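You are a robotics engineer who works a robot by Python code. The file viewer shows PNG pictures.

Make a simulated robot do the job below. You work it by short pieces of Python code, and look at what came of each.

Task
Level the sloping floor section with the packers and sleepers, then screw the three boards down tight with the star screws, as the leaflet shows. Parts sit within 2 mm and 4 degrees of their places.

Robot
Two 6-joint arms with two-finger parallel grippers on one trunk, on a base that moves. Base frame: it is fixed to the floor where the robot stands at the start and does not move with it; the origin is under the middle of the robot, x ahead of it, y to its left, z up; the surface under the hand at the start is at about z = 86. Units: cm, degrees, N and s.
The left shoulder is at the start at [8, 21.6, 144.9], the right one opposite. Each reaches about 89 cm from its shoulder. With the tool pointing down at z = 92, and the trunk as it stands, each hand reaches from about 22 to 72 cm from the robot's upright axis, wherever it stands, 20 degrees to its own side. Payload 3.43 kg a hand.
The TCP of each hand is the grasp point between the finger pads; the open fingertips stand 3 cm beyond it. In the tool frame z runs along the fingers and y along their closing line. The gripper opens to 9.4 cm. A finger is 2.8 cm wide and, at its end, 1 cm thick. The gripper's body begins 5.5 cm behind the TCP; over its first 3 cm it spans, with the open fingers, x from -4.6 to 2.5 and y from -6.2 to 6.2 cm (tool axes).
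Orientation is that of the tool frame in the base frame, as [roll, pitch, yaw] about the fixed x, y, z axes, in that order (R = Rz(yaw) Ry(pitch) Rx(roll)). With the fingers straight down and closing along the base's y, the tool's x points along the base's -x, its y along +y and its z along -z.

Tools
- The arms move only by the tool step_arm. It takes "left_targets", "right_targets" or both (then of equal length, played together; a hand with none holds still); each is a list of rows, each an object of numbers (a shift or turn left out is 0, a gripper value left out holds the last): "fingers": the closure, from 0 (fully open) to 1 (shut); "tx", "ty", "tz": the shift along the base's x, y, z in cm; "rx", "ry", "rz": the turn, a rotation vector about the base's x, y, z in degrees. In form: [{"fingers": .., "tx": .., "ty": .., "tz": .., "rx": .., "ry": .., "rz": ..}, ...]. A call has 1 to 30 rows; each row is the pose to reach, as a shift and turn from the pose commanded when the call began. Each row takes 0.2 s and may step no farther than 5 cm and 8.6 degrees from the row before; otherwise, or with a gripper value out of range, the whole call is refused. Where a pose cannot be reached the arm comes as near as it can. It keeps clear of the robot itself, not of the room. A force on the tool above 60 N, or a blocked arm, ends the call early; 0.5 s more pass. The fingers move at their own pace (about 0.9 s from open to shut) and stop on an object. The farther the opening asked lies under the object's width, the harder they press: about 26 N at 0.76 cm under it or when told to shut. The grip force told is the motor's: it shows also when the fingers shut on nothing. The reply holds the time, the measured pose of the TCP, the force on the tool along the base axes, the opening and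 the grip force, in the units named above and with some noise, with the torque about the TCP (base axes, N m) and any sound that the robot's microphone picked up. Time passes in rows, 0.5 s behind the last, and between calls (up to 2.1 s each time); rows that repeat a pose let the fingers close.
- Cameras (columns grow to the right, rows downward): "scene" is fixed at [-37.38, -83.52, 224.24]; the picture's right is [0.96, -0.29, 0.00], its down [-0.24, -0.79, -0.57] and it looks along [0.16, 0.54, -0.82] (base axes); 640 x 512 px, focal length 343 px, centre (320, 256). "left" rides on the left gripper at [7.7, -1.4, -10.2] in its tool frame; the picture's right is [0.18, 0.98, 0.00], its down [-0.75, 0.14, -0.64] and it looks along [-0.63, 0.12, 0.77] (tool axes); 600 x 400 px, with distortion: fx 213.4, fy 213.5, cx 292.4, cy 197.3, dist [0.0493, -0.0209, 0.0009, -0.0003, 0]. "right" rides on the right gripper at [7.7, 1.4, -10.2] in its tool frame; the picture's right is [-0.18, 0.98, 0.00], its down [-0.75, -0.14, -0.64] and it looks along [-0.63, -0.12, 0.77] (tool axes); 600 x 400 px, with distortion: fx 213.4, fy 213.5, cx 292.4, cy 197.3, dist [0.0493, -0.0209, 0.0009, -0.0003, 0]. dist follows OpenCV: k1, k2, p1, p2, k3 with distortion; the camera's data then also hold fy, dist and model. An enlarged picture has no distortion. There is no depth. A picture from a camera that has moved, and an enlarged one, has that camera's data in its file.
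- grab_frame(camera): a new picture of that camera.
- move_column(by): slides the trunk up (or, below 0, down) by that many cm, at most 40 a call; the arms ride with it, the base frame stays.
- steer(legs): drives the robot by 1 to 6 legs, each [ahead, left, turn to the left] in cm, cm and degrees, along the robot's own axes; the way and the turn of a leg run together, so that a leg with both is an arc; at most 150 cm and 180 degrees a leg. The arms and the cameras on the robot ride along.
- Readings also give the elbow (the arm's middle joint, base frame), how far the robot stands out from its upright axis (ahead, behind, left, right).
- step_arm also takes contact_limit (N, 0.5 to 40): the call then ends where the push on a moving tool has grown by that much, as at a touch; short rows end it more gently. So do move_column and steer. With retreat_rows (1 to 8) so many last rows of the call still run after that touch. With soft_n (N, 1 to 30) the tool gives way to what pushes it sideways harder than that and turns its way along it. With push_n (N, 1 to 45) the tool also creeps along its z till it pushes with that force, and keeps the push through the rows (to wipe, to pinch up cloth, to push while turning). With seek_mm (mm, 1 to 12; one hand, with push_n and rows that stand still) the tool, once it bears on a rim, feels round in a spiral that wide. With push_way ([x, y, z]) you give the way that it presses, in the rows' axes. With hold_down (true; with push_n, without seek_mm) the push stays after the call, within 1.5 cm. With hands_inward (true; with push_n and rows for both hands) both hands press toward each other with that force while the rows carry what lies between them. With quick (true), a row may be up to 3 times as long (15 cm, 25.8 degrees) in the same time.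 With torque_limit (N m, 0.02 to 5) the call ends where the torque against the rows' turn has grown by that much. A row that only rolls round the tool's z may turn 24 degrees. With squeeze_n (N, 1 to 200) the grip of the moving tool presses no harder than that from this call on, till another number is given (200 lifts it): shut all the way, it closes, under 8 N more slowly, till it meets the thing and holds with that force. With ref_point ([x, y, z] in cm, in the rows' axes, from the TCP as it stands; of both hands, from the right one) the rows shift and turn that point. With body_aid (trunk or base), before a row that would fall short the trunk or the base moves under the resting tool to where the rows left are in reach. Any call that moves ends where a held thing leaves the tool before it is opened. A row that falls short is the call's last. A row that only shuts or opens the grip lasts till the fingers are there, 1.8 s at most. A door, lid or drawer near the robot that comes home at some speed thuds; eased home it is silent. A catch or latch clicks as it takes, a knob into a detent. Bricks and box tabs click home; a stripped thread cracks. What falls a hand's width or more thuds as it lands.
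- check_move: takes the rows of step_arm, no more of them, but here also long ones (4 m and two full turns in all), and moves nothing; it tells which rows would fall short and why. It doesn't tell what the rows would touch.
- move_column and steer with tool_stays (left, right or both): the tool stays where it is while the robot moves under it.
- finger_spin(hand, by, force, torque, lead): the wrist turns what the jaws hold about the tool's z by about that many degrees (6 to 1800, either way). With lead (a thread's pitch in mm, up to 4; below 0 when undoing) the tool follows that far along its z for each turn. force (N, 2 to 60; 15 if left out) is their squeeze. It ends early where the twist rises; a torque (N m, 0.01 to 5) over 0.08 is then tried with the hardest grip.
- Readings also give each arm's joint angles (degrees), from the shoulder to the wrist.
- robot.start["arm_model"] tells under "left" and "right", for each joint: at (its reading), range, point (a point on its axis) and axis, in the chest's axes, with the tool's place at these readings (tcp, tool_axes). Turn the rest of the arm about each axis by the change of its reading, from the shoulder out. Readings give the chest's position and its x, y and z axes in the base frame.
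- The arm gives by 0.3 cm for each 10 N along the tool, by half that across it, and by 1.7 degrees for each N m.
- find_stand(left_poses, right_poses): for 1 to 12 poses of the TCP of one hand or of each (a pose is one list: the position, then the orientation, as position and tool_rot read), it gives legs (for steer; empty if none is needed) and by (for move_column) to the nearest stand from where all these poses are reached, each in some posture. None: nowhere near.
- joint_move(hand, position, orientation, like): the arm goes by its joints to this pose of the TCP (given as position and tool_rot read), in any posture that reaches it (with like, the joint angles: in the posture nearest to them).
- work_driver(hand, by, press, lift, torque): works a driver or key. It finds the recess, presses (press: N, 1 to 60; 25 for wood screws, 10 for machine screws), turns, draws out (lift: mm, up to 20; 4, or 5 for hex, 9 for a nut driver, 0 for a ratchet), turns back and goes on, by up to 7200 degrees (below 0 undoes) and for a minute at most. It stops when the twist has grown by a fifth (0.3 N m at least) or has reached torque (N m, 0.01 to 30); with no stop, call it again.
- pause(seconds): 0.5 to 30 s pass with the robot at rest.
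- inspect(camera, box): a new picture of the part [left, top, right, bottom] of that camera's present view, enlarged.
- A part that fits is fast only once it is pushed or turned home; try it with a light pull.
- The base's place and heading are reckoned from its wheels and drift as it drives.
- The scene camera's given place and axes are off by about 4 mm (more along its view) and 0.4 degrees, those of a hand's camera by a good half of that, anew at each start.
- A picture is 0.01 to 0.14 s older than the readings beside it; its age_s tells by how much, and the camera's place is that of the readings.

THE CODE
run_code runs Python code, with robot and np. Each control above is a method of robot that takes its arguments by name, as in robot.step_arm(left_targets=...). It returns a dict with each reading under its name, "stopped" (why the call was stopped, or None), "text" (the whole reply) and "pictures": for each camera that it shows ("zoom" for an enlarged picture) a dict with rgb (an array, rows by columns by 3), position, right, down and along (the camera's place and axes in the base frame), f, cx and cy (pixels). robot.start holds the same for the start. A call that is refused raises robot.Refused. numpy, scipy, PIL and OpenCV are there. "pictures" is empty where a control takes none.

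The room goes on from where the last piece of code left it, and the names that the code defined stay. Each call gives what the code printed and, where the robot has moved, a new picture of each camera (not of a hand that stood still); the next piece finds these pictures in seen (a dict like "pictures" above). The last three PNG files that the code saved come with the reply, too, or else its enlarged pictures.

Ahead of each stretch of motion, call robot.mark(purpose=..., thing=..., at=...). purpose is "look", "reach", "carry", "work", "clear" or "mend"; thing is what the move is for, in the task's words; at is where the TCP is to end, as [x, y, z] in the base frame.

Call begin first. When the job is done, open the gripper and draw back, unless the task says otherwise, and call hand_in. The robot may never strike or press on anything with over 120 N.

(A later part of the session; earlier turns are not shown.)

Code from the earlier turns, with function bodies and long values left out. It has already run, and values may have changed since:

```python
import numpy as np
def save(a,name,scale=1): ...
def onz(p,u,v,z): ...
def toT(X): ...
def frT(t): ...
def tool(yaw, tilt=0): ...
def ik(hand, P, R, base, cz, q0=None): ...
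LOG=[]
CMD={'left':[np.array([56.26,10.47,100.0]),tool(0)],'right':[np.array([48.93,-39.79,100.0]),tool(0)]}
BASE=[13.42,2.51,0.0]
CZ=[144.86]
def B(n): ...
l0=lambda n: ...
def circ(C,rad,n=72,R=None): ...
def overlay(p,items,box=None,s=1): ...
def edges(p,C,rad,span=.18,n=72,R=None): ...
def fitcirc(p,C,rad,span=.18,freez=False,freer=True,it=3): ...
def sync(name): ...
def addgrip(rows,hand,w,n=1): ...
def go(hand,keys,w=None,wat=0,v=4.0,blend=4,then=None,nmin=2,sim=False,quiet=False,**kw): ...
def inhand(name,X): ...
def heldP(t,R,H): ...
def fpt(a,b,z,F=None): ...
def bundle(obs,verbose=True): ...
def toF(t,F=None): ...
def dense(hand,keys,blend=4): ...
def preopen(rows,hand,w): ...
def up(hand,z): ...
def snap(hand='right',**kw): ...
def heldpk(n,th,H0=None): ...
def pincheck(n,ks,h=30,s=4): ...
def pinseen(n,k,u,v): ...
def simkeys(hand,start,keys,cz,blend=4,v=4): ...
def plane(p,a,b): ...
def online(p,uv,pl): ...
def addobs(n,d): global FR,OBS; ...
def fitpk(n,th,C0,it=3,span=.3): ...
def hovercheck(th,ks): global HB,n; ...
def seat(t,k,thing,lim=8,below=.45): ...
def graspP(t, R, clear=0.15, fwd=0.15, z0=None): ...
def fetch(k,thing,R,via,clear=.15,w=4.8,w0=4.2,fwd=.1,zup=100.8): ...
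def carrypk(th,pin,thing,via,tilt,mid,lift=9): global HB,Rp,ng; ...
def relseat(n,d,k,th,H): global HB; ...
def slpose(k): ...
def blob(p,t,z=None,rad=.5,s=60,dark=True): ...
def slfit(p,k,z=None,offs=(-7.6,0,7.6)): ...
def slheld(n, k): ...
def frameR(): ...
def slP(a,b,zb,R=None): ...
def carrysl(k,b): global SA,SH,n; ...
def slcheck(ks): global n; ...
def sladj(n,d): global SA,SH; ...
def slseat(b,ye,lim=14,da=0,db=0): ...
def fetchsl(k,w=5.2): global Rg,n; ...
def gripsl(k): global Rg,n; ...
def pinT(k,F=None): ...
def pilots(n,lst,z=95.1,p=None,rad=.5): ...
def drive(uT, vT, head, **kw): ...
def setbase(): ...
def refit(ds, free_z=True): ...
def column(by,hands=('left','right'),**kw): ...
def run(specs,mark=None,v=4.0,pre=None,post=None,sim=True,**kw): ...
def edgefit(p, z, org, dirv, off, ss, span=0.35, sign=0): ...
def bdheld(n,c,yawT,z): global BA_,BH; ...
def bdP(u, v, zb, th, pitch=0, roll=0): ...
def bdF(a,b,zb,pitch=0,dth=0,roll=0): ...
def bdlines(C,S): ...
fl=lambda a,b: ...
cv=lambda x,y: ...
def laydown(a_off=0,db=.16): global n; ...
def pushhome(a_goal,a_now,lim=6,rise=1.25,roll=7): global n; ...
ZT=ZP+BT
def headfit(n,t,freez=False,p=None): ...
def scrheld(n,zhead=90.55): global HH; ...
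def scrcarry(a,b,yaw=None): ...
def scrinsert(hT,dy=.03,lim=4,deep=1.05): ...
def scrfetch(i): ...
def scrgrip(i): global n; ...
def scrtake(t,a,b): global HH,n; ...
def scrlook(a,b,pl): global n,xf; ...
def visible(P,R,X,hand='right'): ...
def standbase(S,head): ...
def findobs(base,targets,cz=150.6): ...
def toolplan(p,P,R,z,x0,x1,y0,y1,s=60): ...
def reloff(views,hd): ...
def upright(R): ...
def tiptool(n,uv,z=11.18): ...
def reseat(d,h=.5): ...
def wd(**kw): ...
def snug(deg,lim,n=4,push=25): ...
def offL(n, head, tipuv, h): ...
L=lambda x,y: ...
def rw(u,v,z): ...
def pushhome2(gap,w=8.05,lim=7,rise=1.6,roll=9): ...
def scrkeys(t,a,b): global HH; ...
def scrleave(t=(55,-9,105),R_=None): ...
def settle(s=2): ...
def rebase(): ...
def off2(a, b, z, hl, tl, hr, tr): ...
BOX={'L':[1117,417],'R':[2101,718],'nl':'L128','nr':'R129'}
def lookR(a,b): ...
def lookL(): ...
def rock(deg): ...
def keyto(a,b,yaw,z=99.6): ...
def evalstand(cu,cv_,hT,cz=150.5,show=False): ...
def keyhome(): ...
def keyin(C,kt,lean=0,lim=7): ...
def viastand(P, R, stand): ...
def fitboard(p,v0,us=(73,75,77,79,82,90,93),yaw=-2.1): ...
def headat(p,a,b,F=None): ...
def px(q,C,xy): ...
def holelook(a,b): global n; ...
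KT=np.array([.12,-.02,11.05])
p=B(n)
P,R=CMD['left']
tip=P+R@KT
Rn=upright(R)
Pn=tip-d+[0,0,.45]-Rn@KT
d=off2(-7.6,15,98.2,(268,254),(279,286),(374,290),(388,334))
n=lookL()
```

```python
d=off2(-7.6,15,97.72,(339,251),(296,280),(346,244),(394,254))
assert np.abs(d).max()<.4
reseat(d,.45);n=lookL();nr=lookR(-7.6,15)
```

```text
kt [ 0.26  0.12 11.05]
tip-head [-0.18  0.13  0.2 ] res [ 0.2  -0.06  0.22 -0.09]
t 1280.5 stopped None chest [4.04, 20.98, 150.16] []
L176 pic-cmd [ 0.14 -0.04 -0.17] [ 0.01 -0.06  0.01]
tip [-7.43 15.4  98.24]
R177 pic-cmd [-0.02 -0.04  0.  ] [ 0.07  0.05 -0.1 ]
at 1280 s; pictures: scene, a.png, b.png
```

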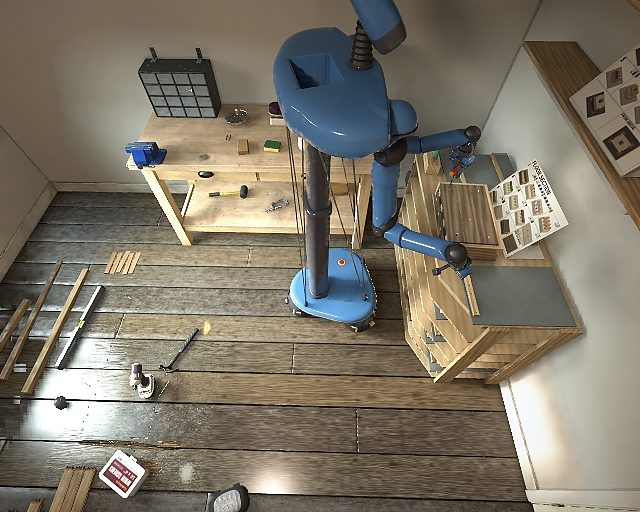

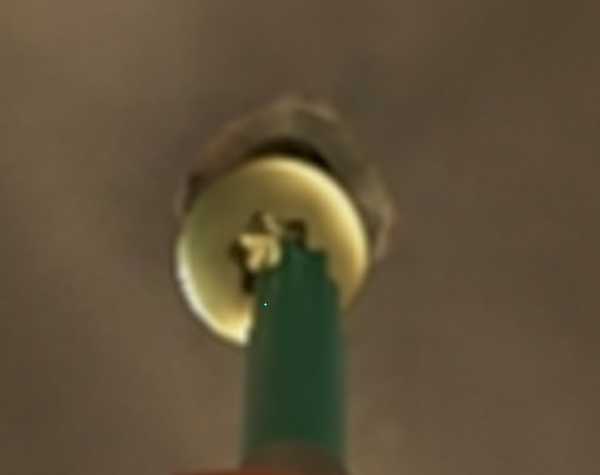

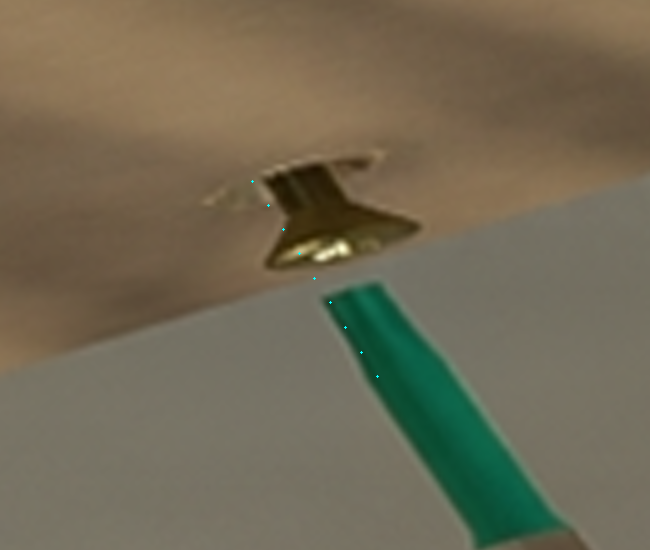

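```python
r=wd();n=lookL();nr=lookR(-7.6,15)
```

```text
{'stopped': None, 'left_position': [62.46, 20.38, 108.39], 'left_tool_rot': [-179.5, 0.8, 35.6], 'left_ft_force': [-0.1, 0.6, -1.2], 'left_ft_torque': [-0.01, 0.0, 0.01], 'left_grip_width': 2.58, 'left_grip_force': 26.2, 'left_joint angles': [-20.9, 33.3, 0.0, 75.9, 0.5, -110.0, -120.5]}
['clock: 1332.0', 'stops so far: 2', 'turned: 727.0']
L178 pic-cmd [-0.2   0.11 -0.87] [-0.02  0.91 11.5 ]
tip [-7.78 15.4  97.41]
R179 pic-cmd [-0.02 -0.02  0.04] [ 0.05  0.03 -0.09]
at 1332 s; pictures: scene, left, a.png, b.png
```

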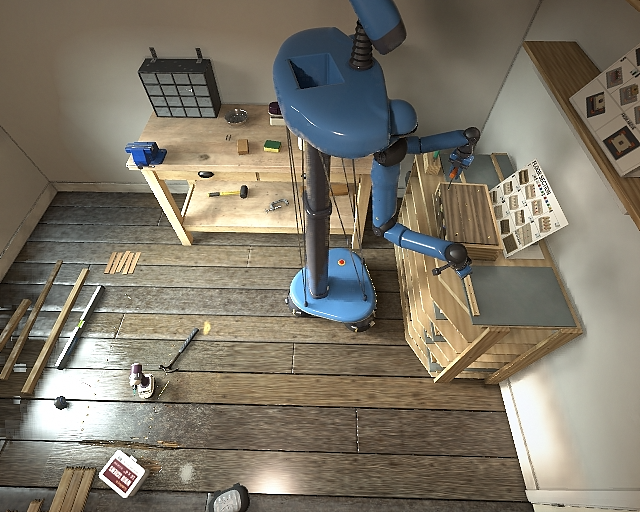

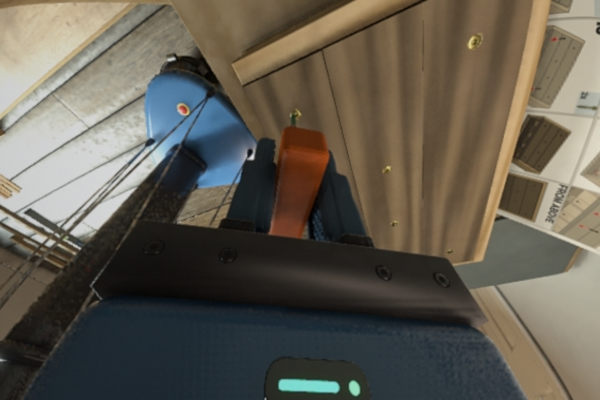

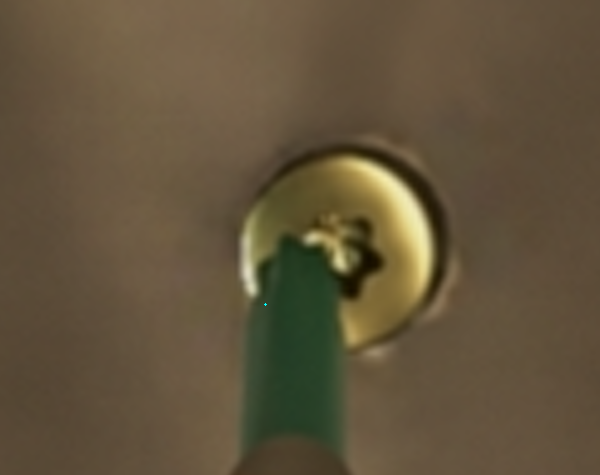

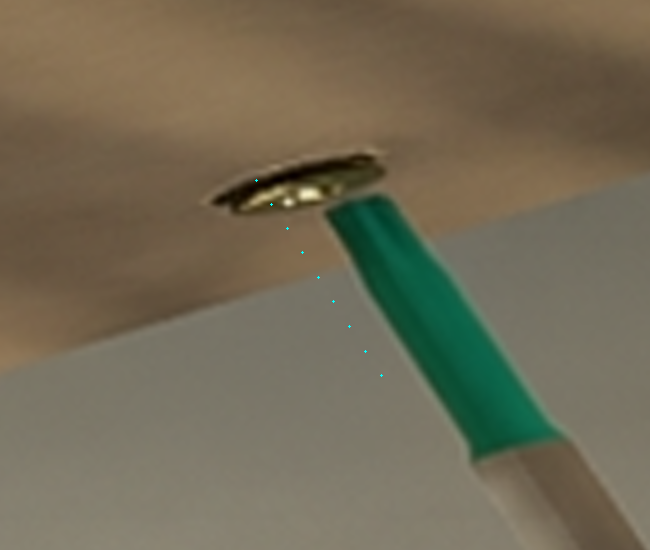

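```python
d=off2(-7.6,15,97.18,(338,253),(294,275),(307,190),(356,204))
assert np.abs(d).max()<.4
reseat(d*[.75,.75,1],.45);r=wd(by=720);n=lookL();nr=lookR(-7.6,15)
```

```text
kt [ 0.28  0.1  11.05]
tip-head [-0.17  0.13  0.24] res [ 0.2  -0.02  0.21 -0.11]
t 1332.7 stopped None chest [4.03, 20.99, 150.16] []
{'stopped': 'the twist has grown', 'left_position': [62.82, 20.34, 107.79], 'left_tool_rot': [-179.6, 1.2, -146.5], 'left_ft_force': [-2.1, -0.4, 3.6], 'left_ft_torque': [0.06, 0.22, 0.02], 'left_grip_width': 2.59, 'left_grip_force': 25.9, 'left_joint angles': [-21.3, 32.4, 0.0, 76.2, -0.9, -107.7, 57.2]}
['clock: 1367.2', 'stops so far: 2', 'turned: 231.0', 'stopped: the twist has grown']
L180 pic-cmd [ 0.48  0.01 -1.  ] [ -1.84  -0.76 177.99]
tip [-7.21 15.51 96.74]
R181 pic-cmd [ 0.02 -0.04 -0.01] [ 0.06  0.06 -0.09]
at 1367 s; pictures: scene, left, a.png, b.png
```

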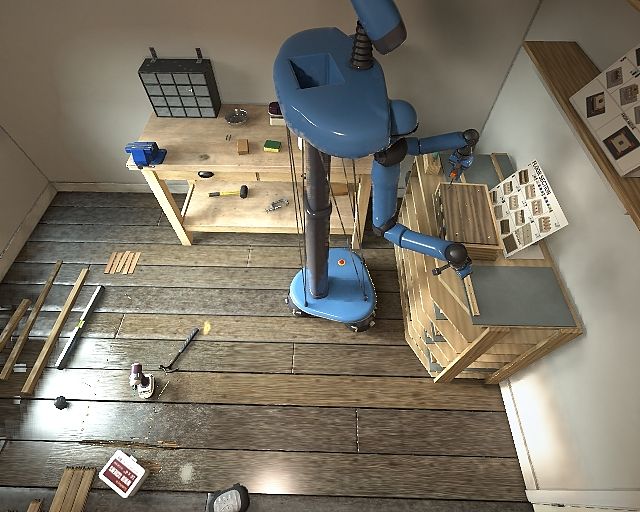

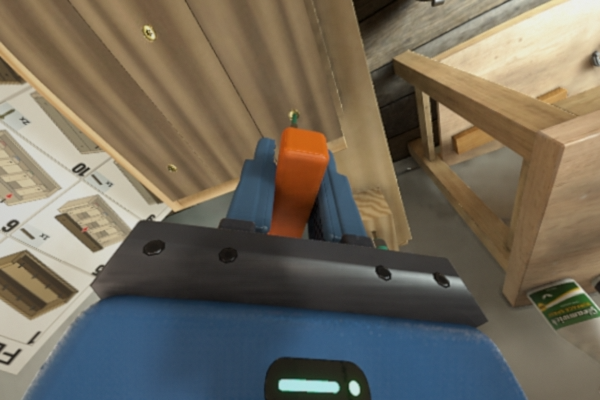

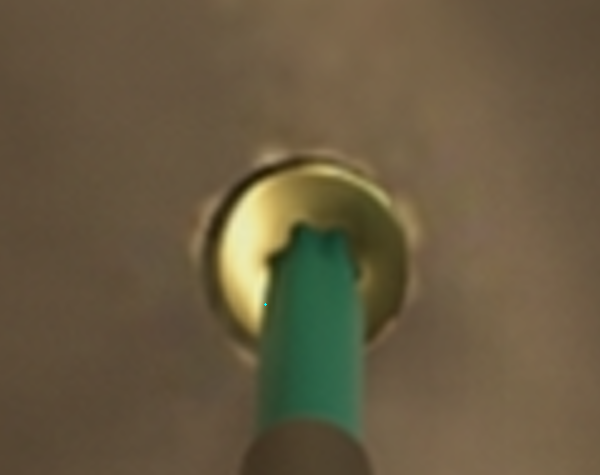

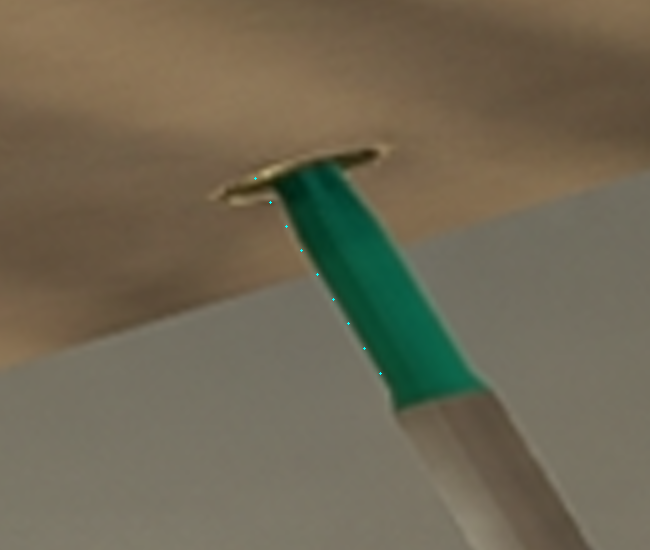

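```python
P,R=CMD['left'];zz=P[2]-97.03;print(zz,tiptool(n,(1177.4,462.4),zz),R.T@LOG[-1]['left_ft_force'])
r=rock(5.8);KT=np.array([0,0,11.0])
Re=tool(2,0);print(ik('left',frT(fpt(-7.6,-14.75,99.5))-Re@KT,Re,BASE,CZ[0])[:3])
r=keyto(-7.6,-14.75,2,z=99.4);n=lookL();nr=lookR(-7.6,-15)
```

```text
10.756897006983081 [ 0.46  0.16 10.76] [ 1.9   0.8  -3.65]
left cmdT [ 53.45  38.96 107.78] meas-cmd [-0.15 -0.29 -0.12] [0.   0.03 0.08] fk-cmd [-0.05 -0.04 -0.01] [-0.06 -0.04  0.04] 
   F [-3.2, -1.1, 3.3] M [-0.02, 0.31, -0.03] w 2.58 gf 26.6 q [-20.1, 33.7, 0.0, 73.8, 2.5, -108.6, 57.2]
t 1369.2 stopped None chest [4.06, 20.97, 150.22] []
(array([-49.7 ,  52.46,   0.  ,  43.85,   0.01, -96.32,  54.55]), 1.3084698508030823e-14, 18.677218540865255)
left 12 rows; margin 2.0 err 0.00 minJ4 44 elbow z 122 end q [-50.  52.   0.  44.   0. -96.  55.] elbowT [ 25.03  26.84 131.18]
left cmdT [ 51.36   8.71 110.4 ] meas-cmd [ 0.13 -0.14 -0.14] [-0.09 -0.2   0.2 ] fk-cmd [ 0.1  -0.07 -0.06] [-0.1  -0.22  0.26] 
   F [0.6, -0.7, 0.0] M [-0.01, 0.01, -0.02] w 2.58 gf 26.1 q [-49.7, 52.6, 0.0, 43.3, -0.1, -95.7, 54.8]
t 1372.1 stopped None chest [4.23, 21.06, 150.2] []
L182 pic-cmd [ 0.13 -0.15 -0.24] [-0.05 -0.17  0.39]
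tip [ -7.41 -14.81  99.28]
R183 pic-cmd [-0.02 -0.    0.  ] [ 0.06  0.02 -0.09]
at 1372 s; pictures: scene, left, a.png, b.png
```

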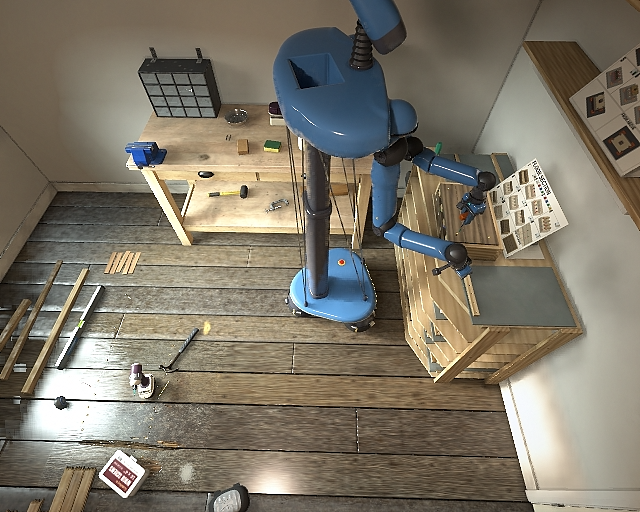

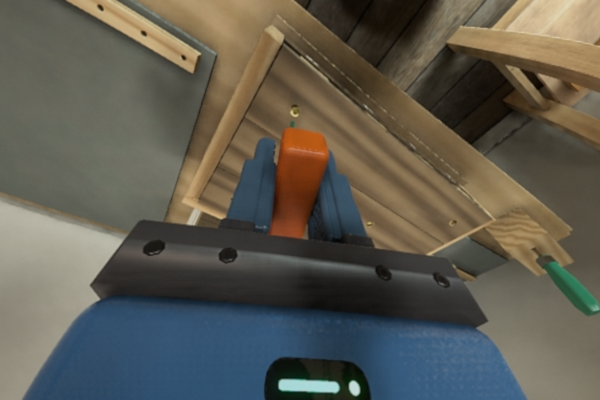

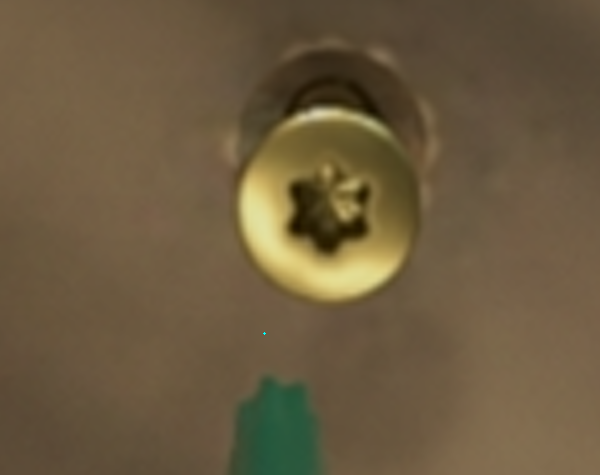

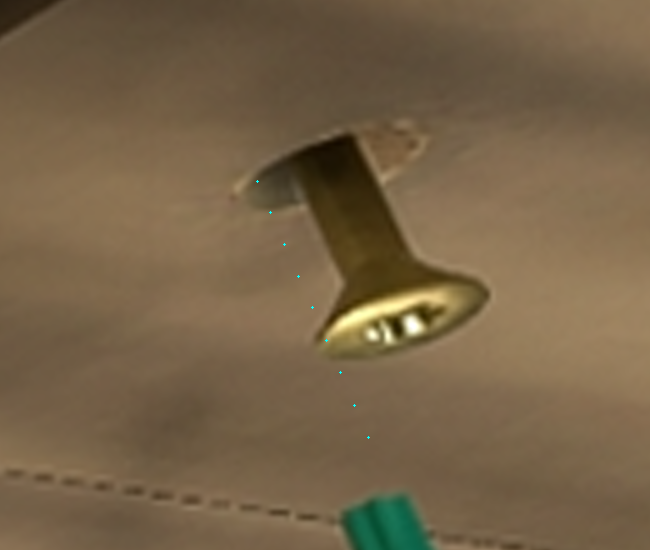

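```python
d=off2(-7.6,-15,98.25,(329,205),(277,416),(402,317),(375,506))
assert np.abs(d[:2]).max()<.9 and .8<d[2]<1.6
KT=np.array([-.5,0,11.0])
reseat(d,.45);n=lookL();nr=lookR(-7.6,-15)
```

```text
kt [-0.4   0.15 11.  ]
tip-head [ 0.72 -0.09  1.05] res [ 0.15 -0.1  -0.16  0.13]
t 1372.7 stopped None chest [4.2, 21.03, 150.19] []
L184 pic-cmd [-0.08 -0.02 -0.11] [-0.08 -0.2   0.07]
tip [ -7.75 -14.82  98.64]
R185 pic-cmd [-0.04 -0.04 -0.01] [ 0.1   0.06 -0.08]
at 1373 s; pictures: scene, left, a.png, b.png
```

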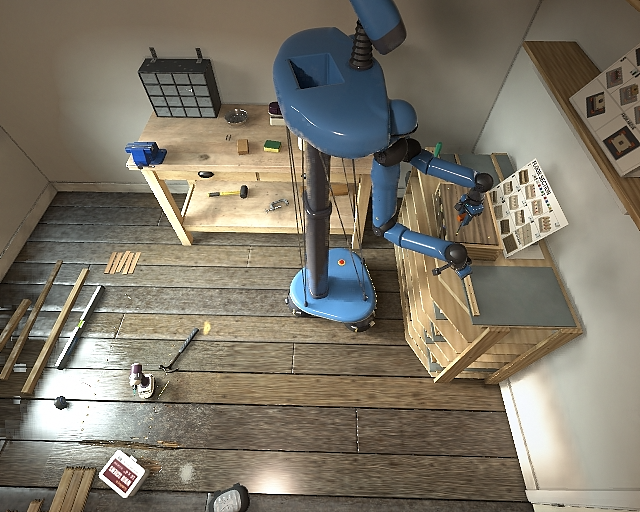

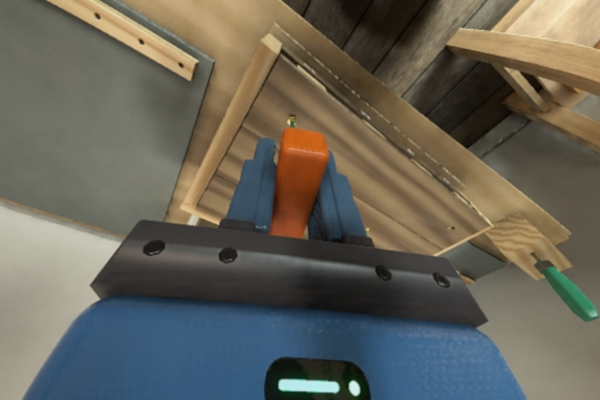

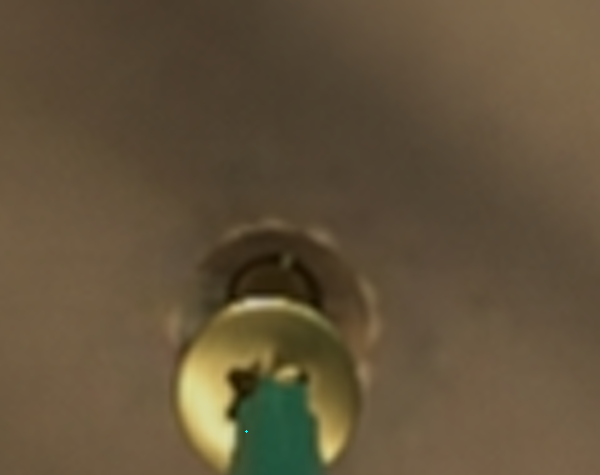

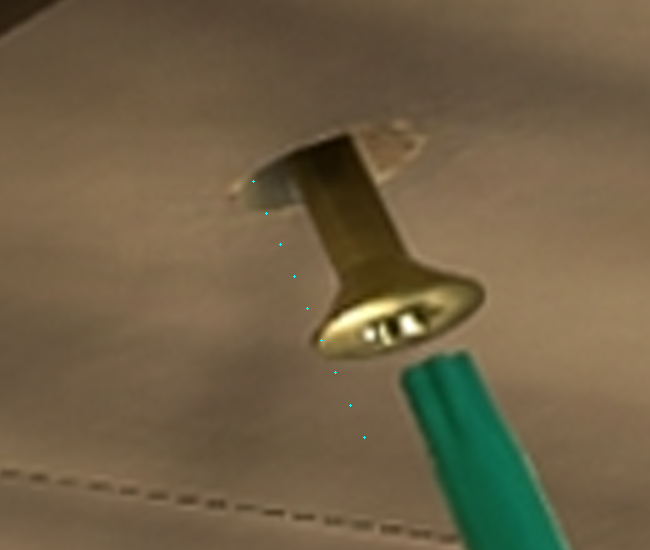

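```python
d=off2(-7.6,-15,98.25,(269,394),(277,416),(398,318),(435,362))
assert np.linalg.norm(d[:2])<.15
def lookL():
    n=snap('left',cols=(1,2));p=B(n);P,R=CMD['left'];tip=P+R@KT;box=[1115,430,1235,530]
    save(overlay(p,[tip[None]],box=box,s=5),'a.png');BOX['L']=box;BOX['nl']=n;print('tip',toF(toT(tip)));return n
r=wd();n=lookL();nr=lookR(-7.6,-15)
```

```text
kt [-0.4   0.15 11.  ]
tip-head [-0.06  0.05  0.39] res [ 0.41 -0.28 -0.42  0.36]
{'stopped': None, 'left_position': [50.94, -7.44, 109.56], 'left_tool_rot': [-179.8, -3.2, -7.0], 'left_ft_force': [0.1, -0.9, -0.2], 'left_ft_torque': [0.01, -0.02, 0.02], 'left_grip_width': 2.58, 'left_grip_force': 26.1, 'left_joint angles': [-50.8, 48.9, 0.0, 49.3, -2.4, -95.9, -133.7]}
['clock: 1426.3', 'stops so far: 2', 'turned: 594.0']
L186 pic-cmd [ 0.31 -0.05 -0.11] [ -5.01   0.31 170.85]
tip [ -7.99 -14.82  98.61]
R187 pic-cmd [-0.   -0.06 -0.  ] [ 0.1   0.08 -0.08]
at 1426 s; pictures: scene, left, a.png, b.png
```

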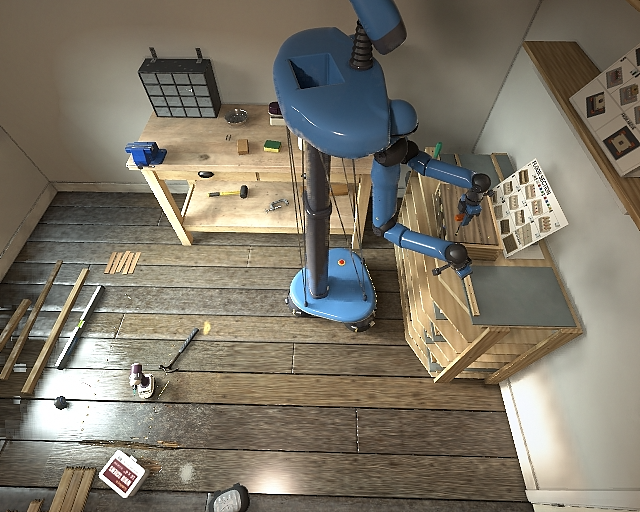

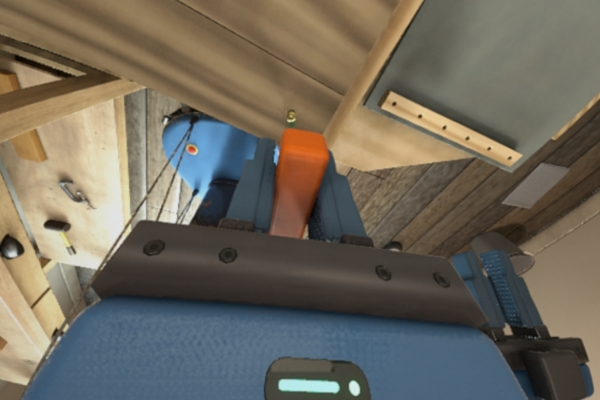

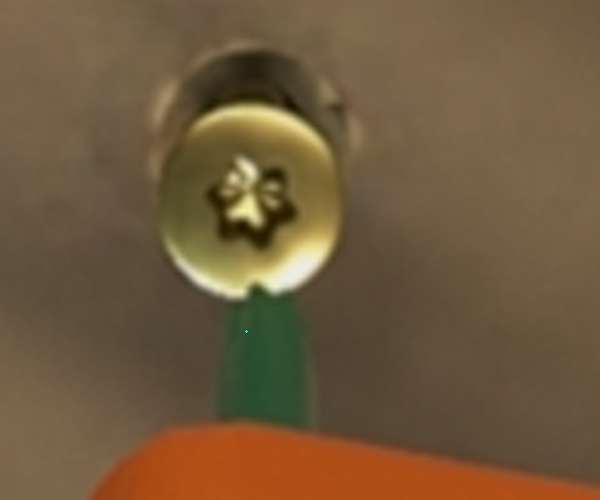

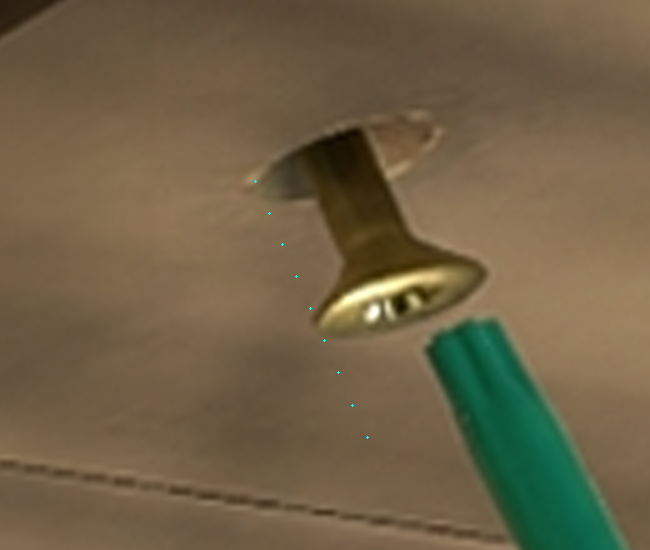

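```python
d=off2(-7.6,-15,98.15,(252,201),(265,323),(400,297),(463,332))
assert np.abs(d).max()<.7
KT=np.array([-.52,0,11.0])
reseat(d*[.9,.9,1],.42);n=lookL();nr=lookR(-7.6,-15)
```

```text
kt [-0.45  0.1  11.  ]
tip-head [-0.44 -0.09  0.52] res [-0.08  0.06 -0.1   0.02]
t 1427.3 stopped None chest [4.11, 21.03, 150.28] []
L188 pic-cmd [-0.02 -0.12 -0.17] [-0.13  0.31  0.19]
tip [ -7.73 -14.65  98.36]
R189 pic-cmd [-0.03 -0.05 -0.01] [ 0.07  0.04 -0.1 ]
at 1427 s; pictures: scene, left, a.png, b.png
```

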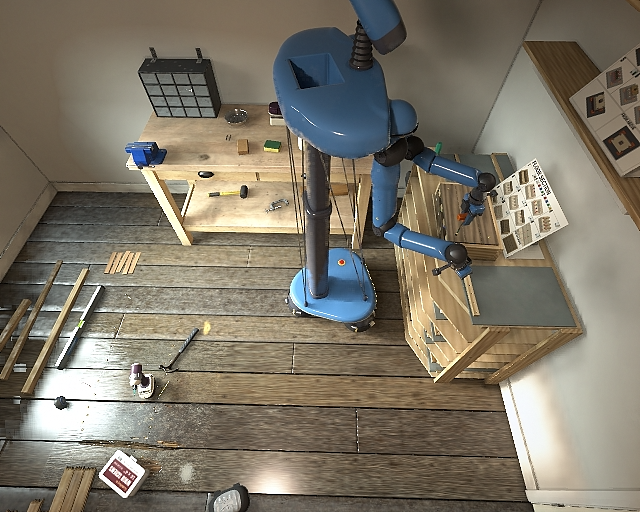

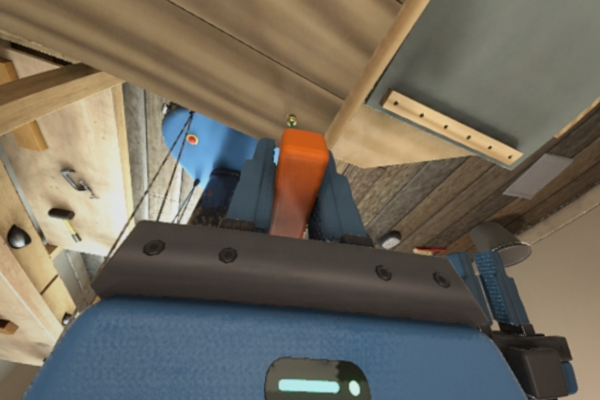

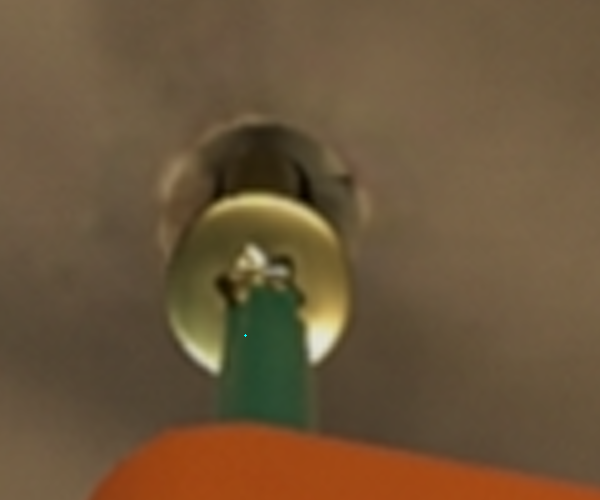

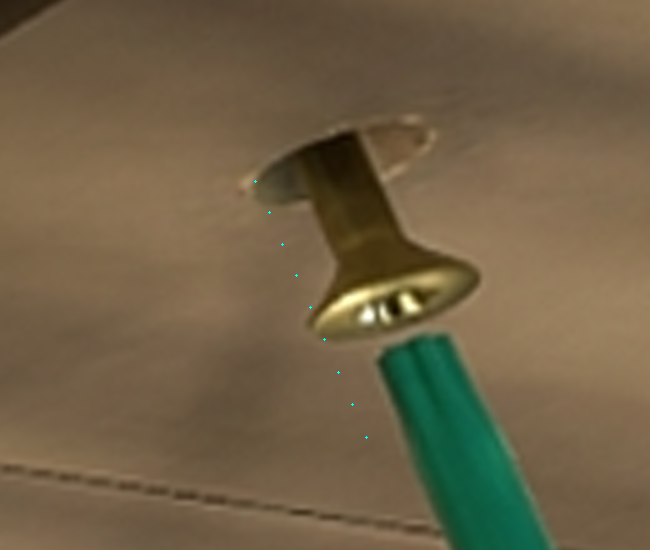

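```python
d=off2(-7.6,-15,98.15,(259,289),(265,323),(393,301),(413,346))
assert np.linalg.norm(d[:2])<.15
r=wd();n=lookL();nr=lookR(-7.6,-15)
```

```text
kt [-0.45  0.1  11.  ]
tip-head [-0.03 -0.03  0.36] res [-0.08  0.05 -0.1   0.01]
{'stopped': None, 'left_position': [51.49, -7.21, 108.57], 'left_tool_rot': [179.9, -2.7, 2.4], 'left_ft_force': [0.3, -1.3, -1.4], 'left_ft_torque': [0.0, 0.01, 0.01], 'left_grip_width': 2.58, 'left_grip_force': 26.5, 'left_joint angles': [-50.1, 49.4, 0.0, 46.5, -2.1, -94.3, -124.9]}
['clock: 1485.2', 'stops so far: 2', 'turned: 727.0']
L190 pic-cmd [-0.56  0.27 -0.74] [-0.06 -2.87  9.48]
tip [ -7.82 -14.35  97.62]
R191 pic-cmd [ 0.02 -0.04 -0.02] [ 0.1   0.09 -0.07]
at 1485 s; pictures: scene, left, a.png, b.png
```

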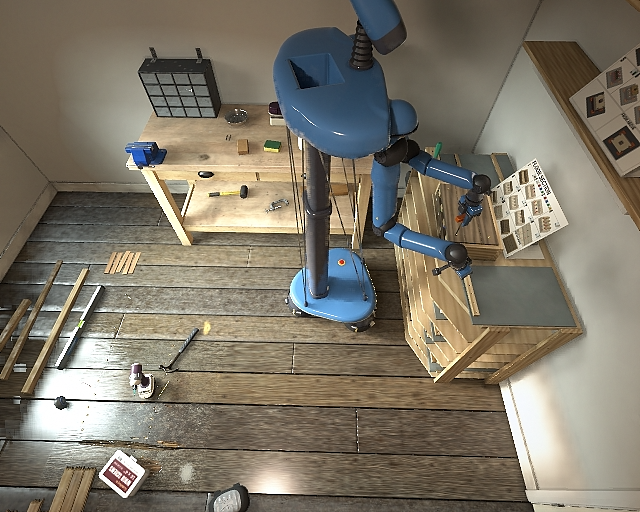

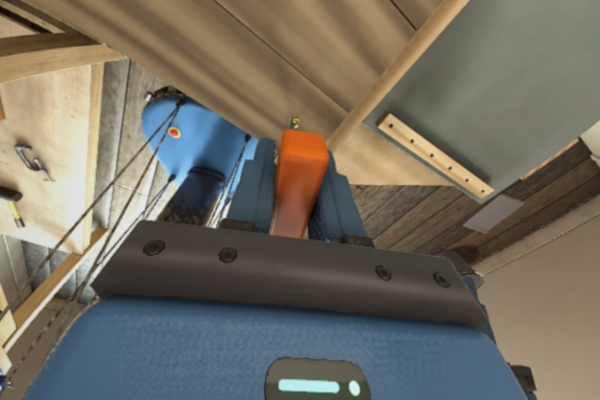

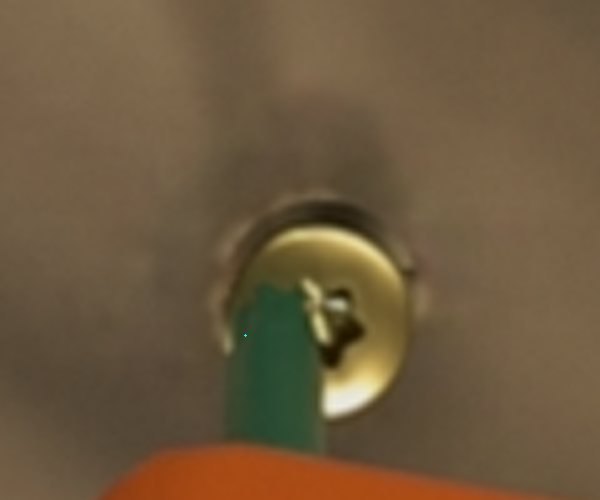

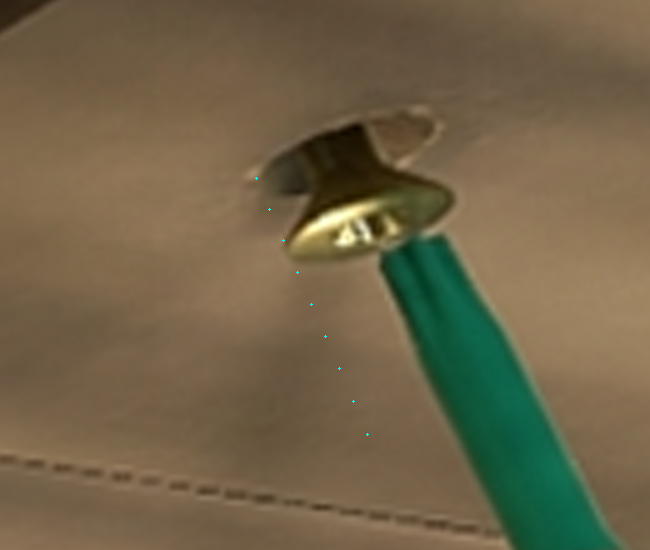

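```python
d=off2(-7.6,-15,97.6,(319,322),(272,322),(369,223),(412,244))
assert np.abs(d).max()<.45
reseat(d*[.85,.85,1],.45);n=lookL();nr=lookR(-7.6,-15)
```

```text
kt [-0.44  0.13 11.  ]
tip-head [0.01 0.24 0.18] res [ 0.27 -0.13  0.31 -0.08]
t 1486.3 stopped None chest [4.09, 21.07, 150.28] []
L192 pic-cmd [-0.01 -0.07 -0.04] [-0.18 -0.02  0.08]
tip [ -7.73 -14.66  97.96]
R193 pic-cmd [-0.05 -0.04  0.  ] [ 0.06  0.01 -0.1 ]
at 1486 s; pictures: scene, left, a.png, b.png
```

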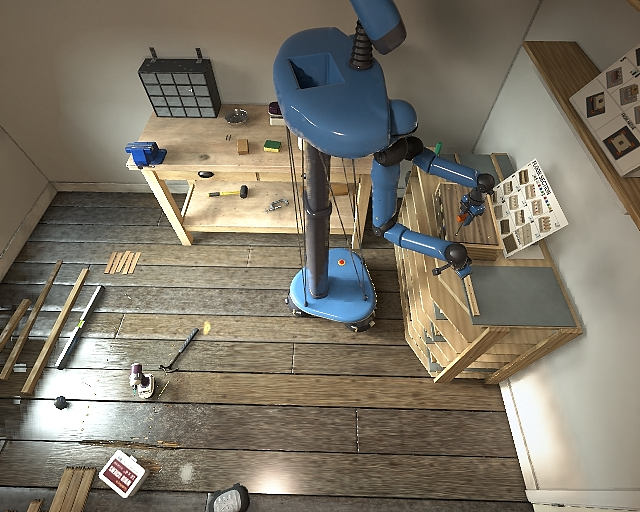

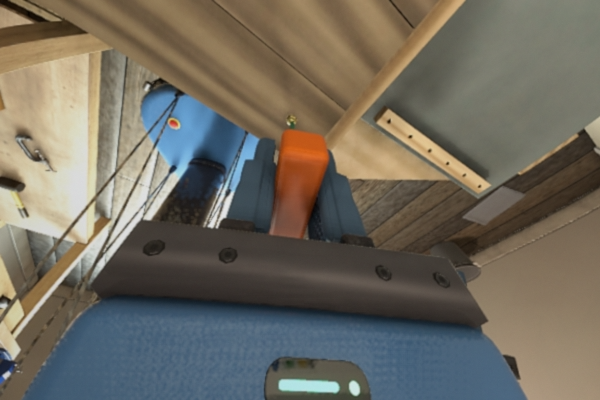

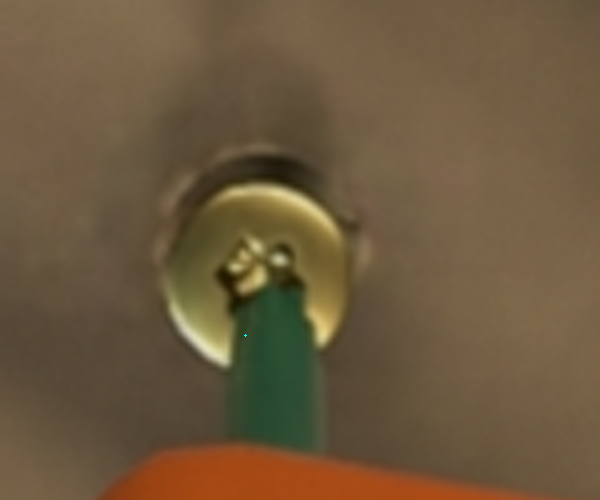

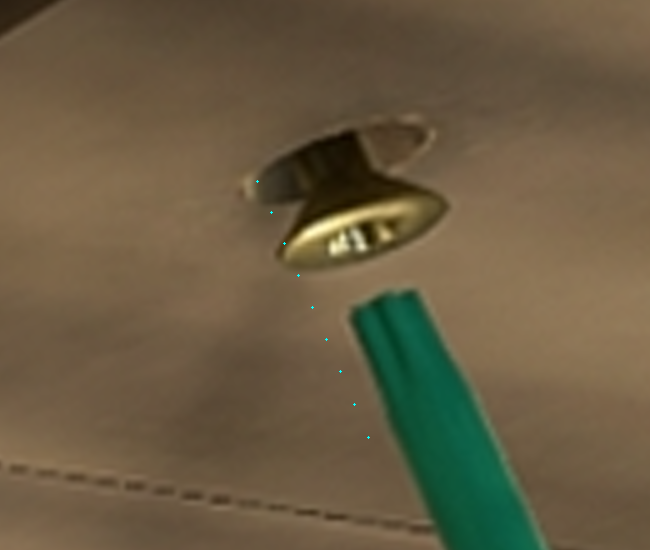

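```python
d=off2(-7.6,-15,97.6,(258,279),(273,323),(362,231),(383,302))
assert np.linalg.norm(d[:2])<.17
r=wd();n=lookL();nr=lookR(-7.6,-15)
```

```text
kt [-0.44  0.14 11.  ]
tip-head [ 0.   -0.07  0.55] res [-0.14  0.06 -0.16  0.03]
{'stopped': None, 'left_position': [51.48, -7.27, 107.96], 'left_tool_rot': [179.8, -2.4, 6.1], 'left_ft_force': [-0.3, -0.2, 0.0], 'left_ft_torque': [0.02, -0.01, -0.01], 'left_grip_width': 2.59, 'left_grip_force': 25.6, 'left_joint angles': [-50.1, 49.8, 0.0, 44.6, -2.0, -92.9, -121.1]}
['clock: 1543.6', 'stops so far: 2', 'turned: 727.0']
L194 pic-cmd [-0.29  0.08 -1.08] [ 0.14 -2.36  3.87]
tip [ -7.75 -14.44  96.97]
R195 pic-cmd [ 0.05 -0.03 -0.02] [ 0.09  0.1  -0.06]
at 1544 s; pictures: scene, left, a.png, b.png
```

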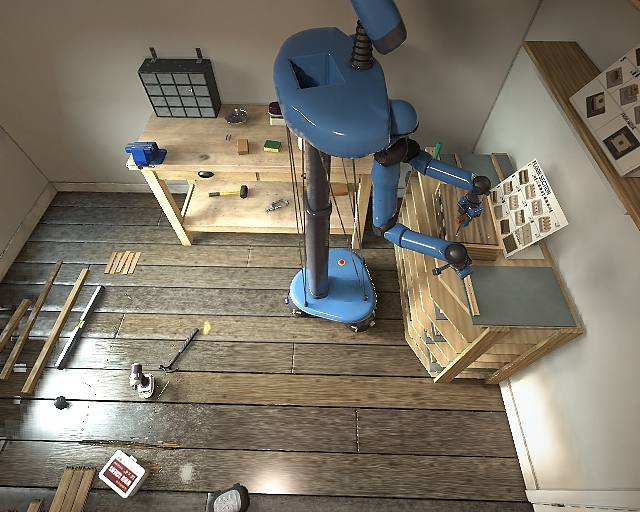

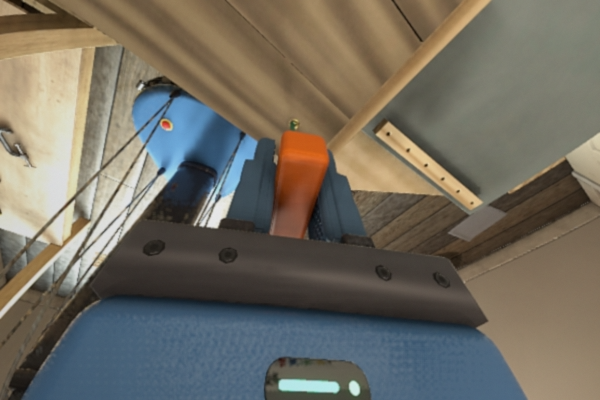

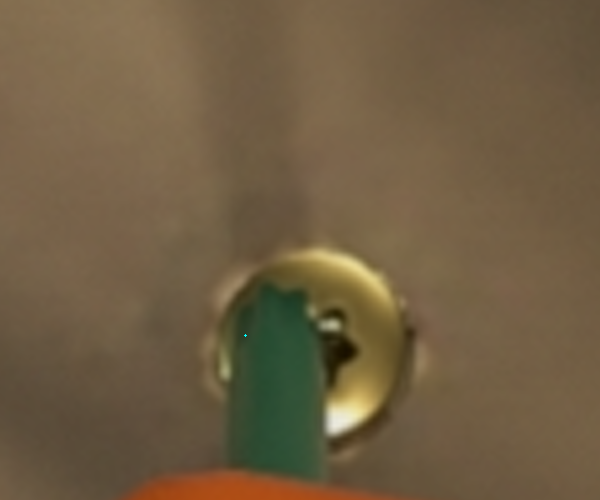

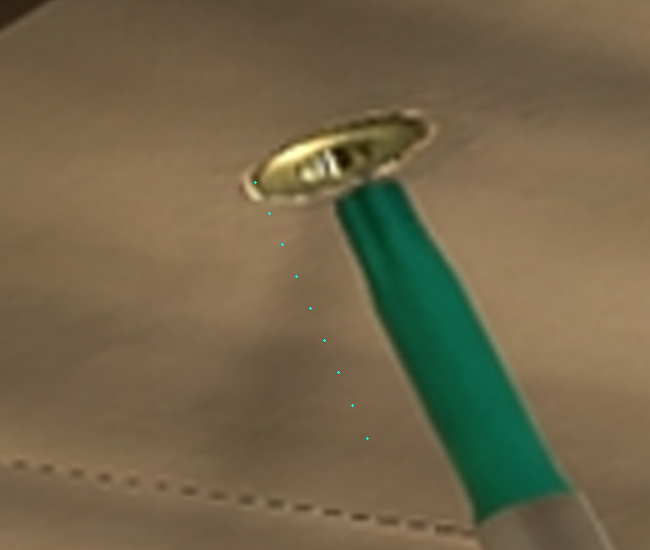

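```python
d=off2(-7.6,-15,97.03,(312,346),(275,323),(338,157),(367,191))
assert np.abs(d).max()<.45
KT=np.array([-.5,0,10.9])
reseat(d*[.85,.85,1],.45);n=lookL();nr=lookR(-7.6,-15)
```

```text
kt [-0.44  0.15 11.  ]
tip-head [0.13 0.23 0.21] res [ 0.43 -0.17  0.49 -0.13]
t 1544.5 stopped None chest [4.12, 21.05, 150.28] []
L196 pic-cmd [ 0.07 -0.03  0.03] [-0.1  -0.13  0.05]
tip [ -7.74 -14.53  97.38]
R197 pic-cmd [-0.04 -0.06 -0.01] [ 0.07  0.02 -0.1 ]
at 1544 s; pictures: scene, left, a.png, b.png
```

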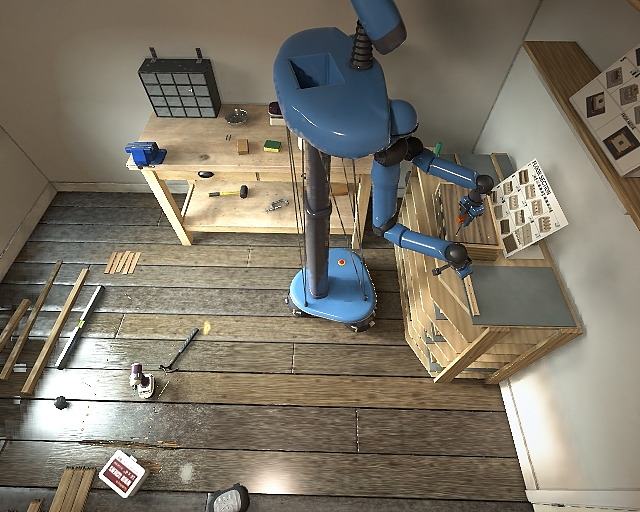

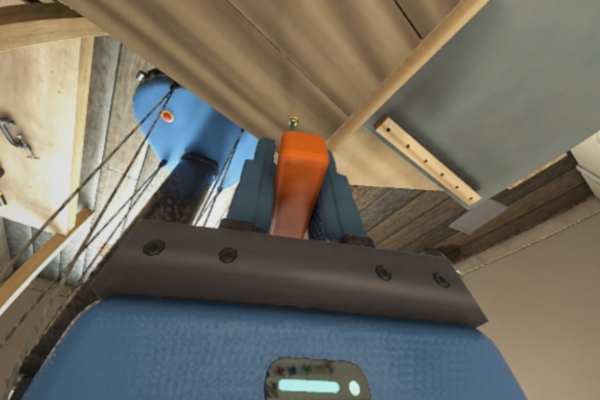

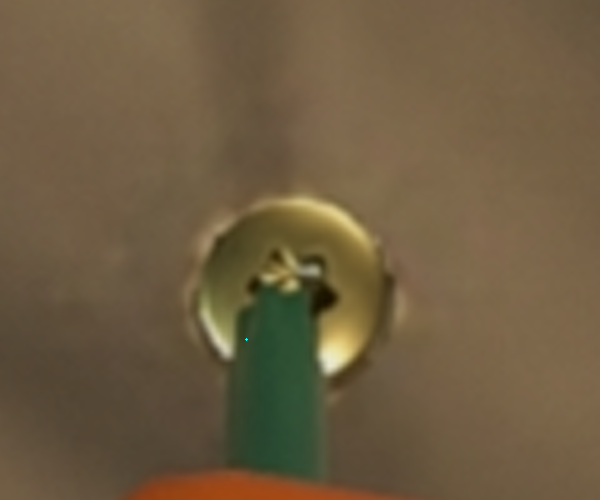

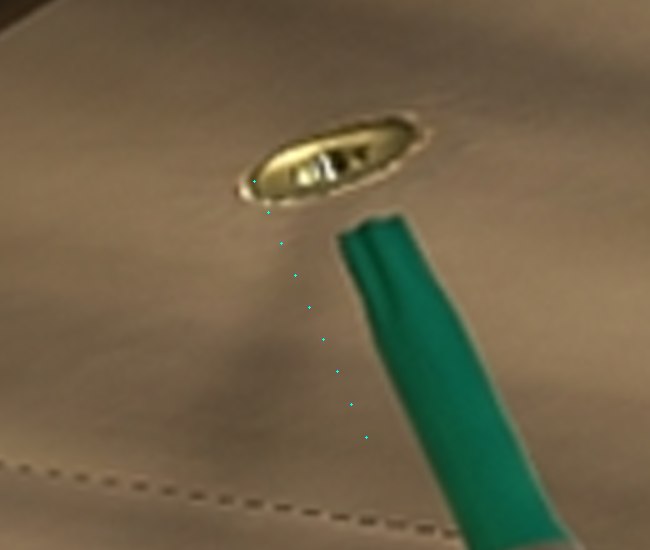

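```python
r=wd(by=120);n=lookL();nr=lookR(-7.6,-15)
```

```text
{'stopped': 'the grip bears no more twist', 'left_position': [51.49, -7.59, 107.37], 'left_tool_rot': [179.9, -1.9, 154.1], 'left_ft_force': [-2.5, 1.1, 3.5], 'left_ft_torque': [0.13, 0.03, -0.03], 'left_grip_width': 2.59, 'left_grip_force': 25.6, 'left_joint angles': [-49.4, 55.3, 0.0, 32.9, 0.8, -89.9, 26.5]}
['clock: 1563.3', 'stops so far: 2', 'turned: 26.0', 'stopped: the grip bears no more twist']
L198 pic-cmd [-0.35 -0.38 -0.94] [  2.31  -0.33 148.2 ]
tip [ -7.45 -14.73  96.55]
R199 pic-cmd [-0.11 -0.15 -0.08] [ 0.09  0.06 -0.06]
at 1563 s; pictures: scene, left, a.png, b.png
```

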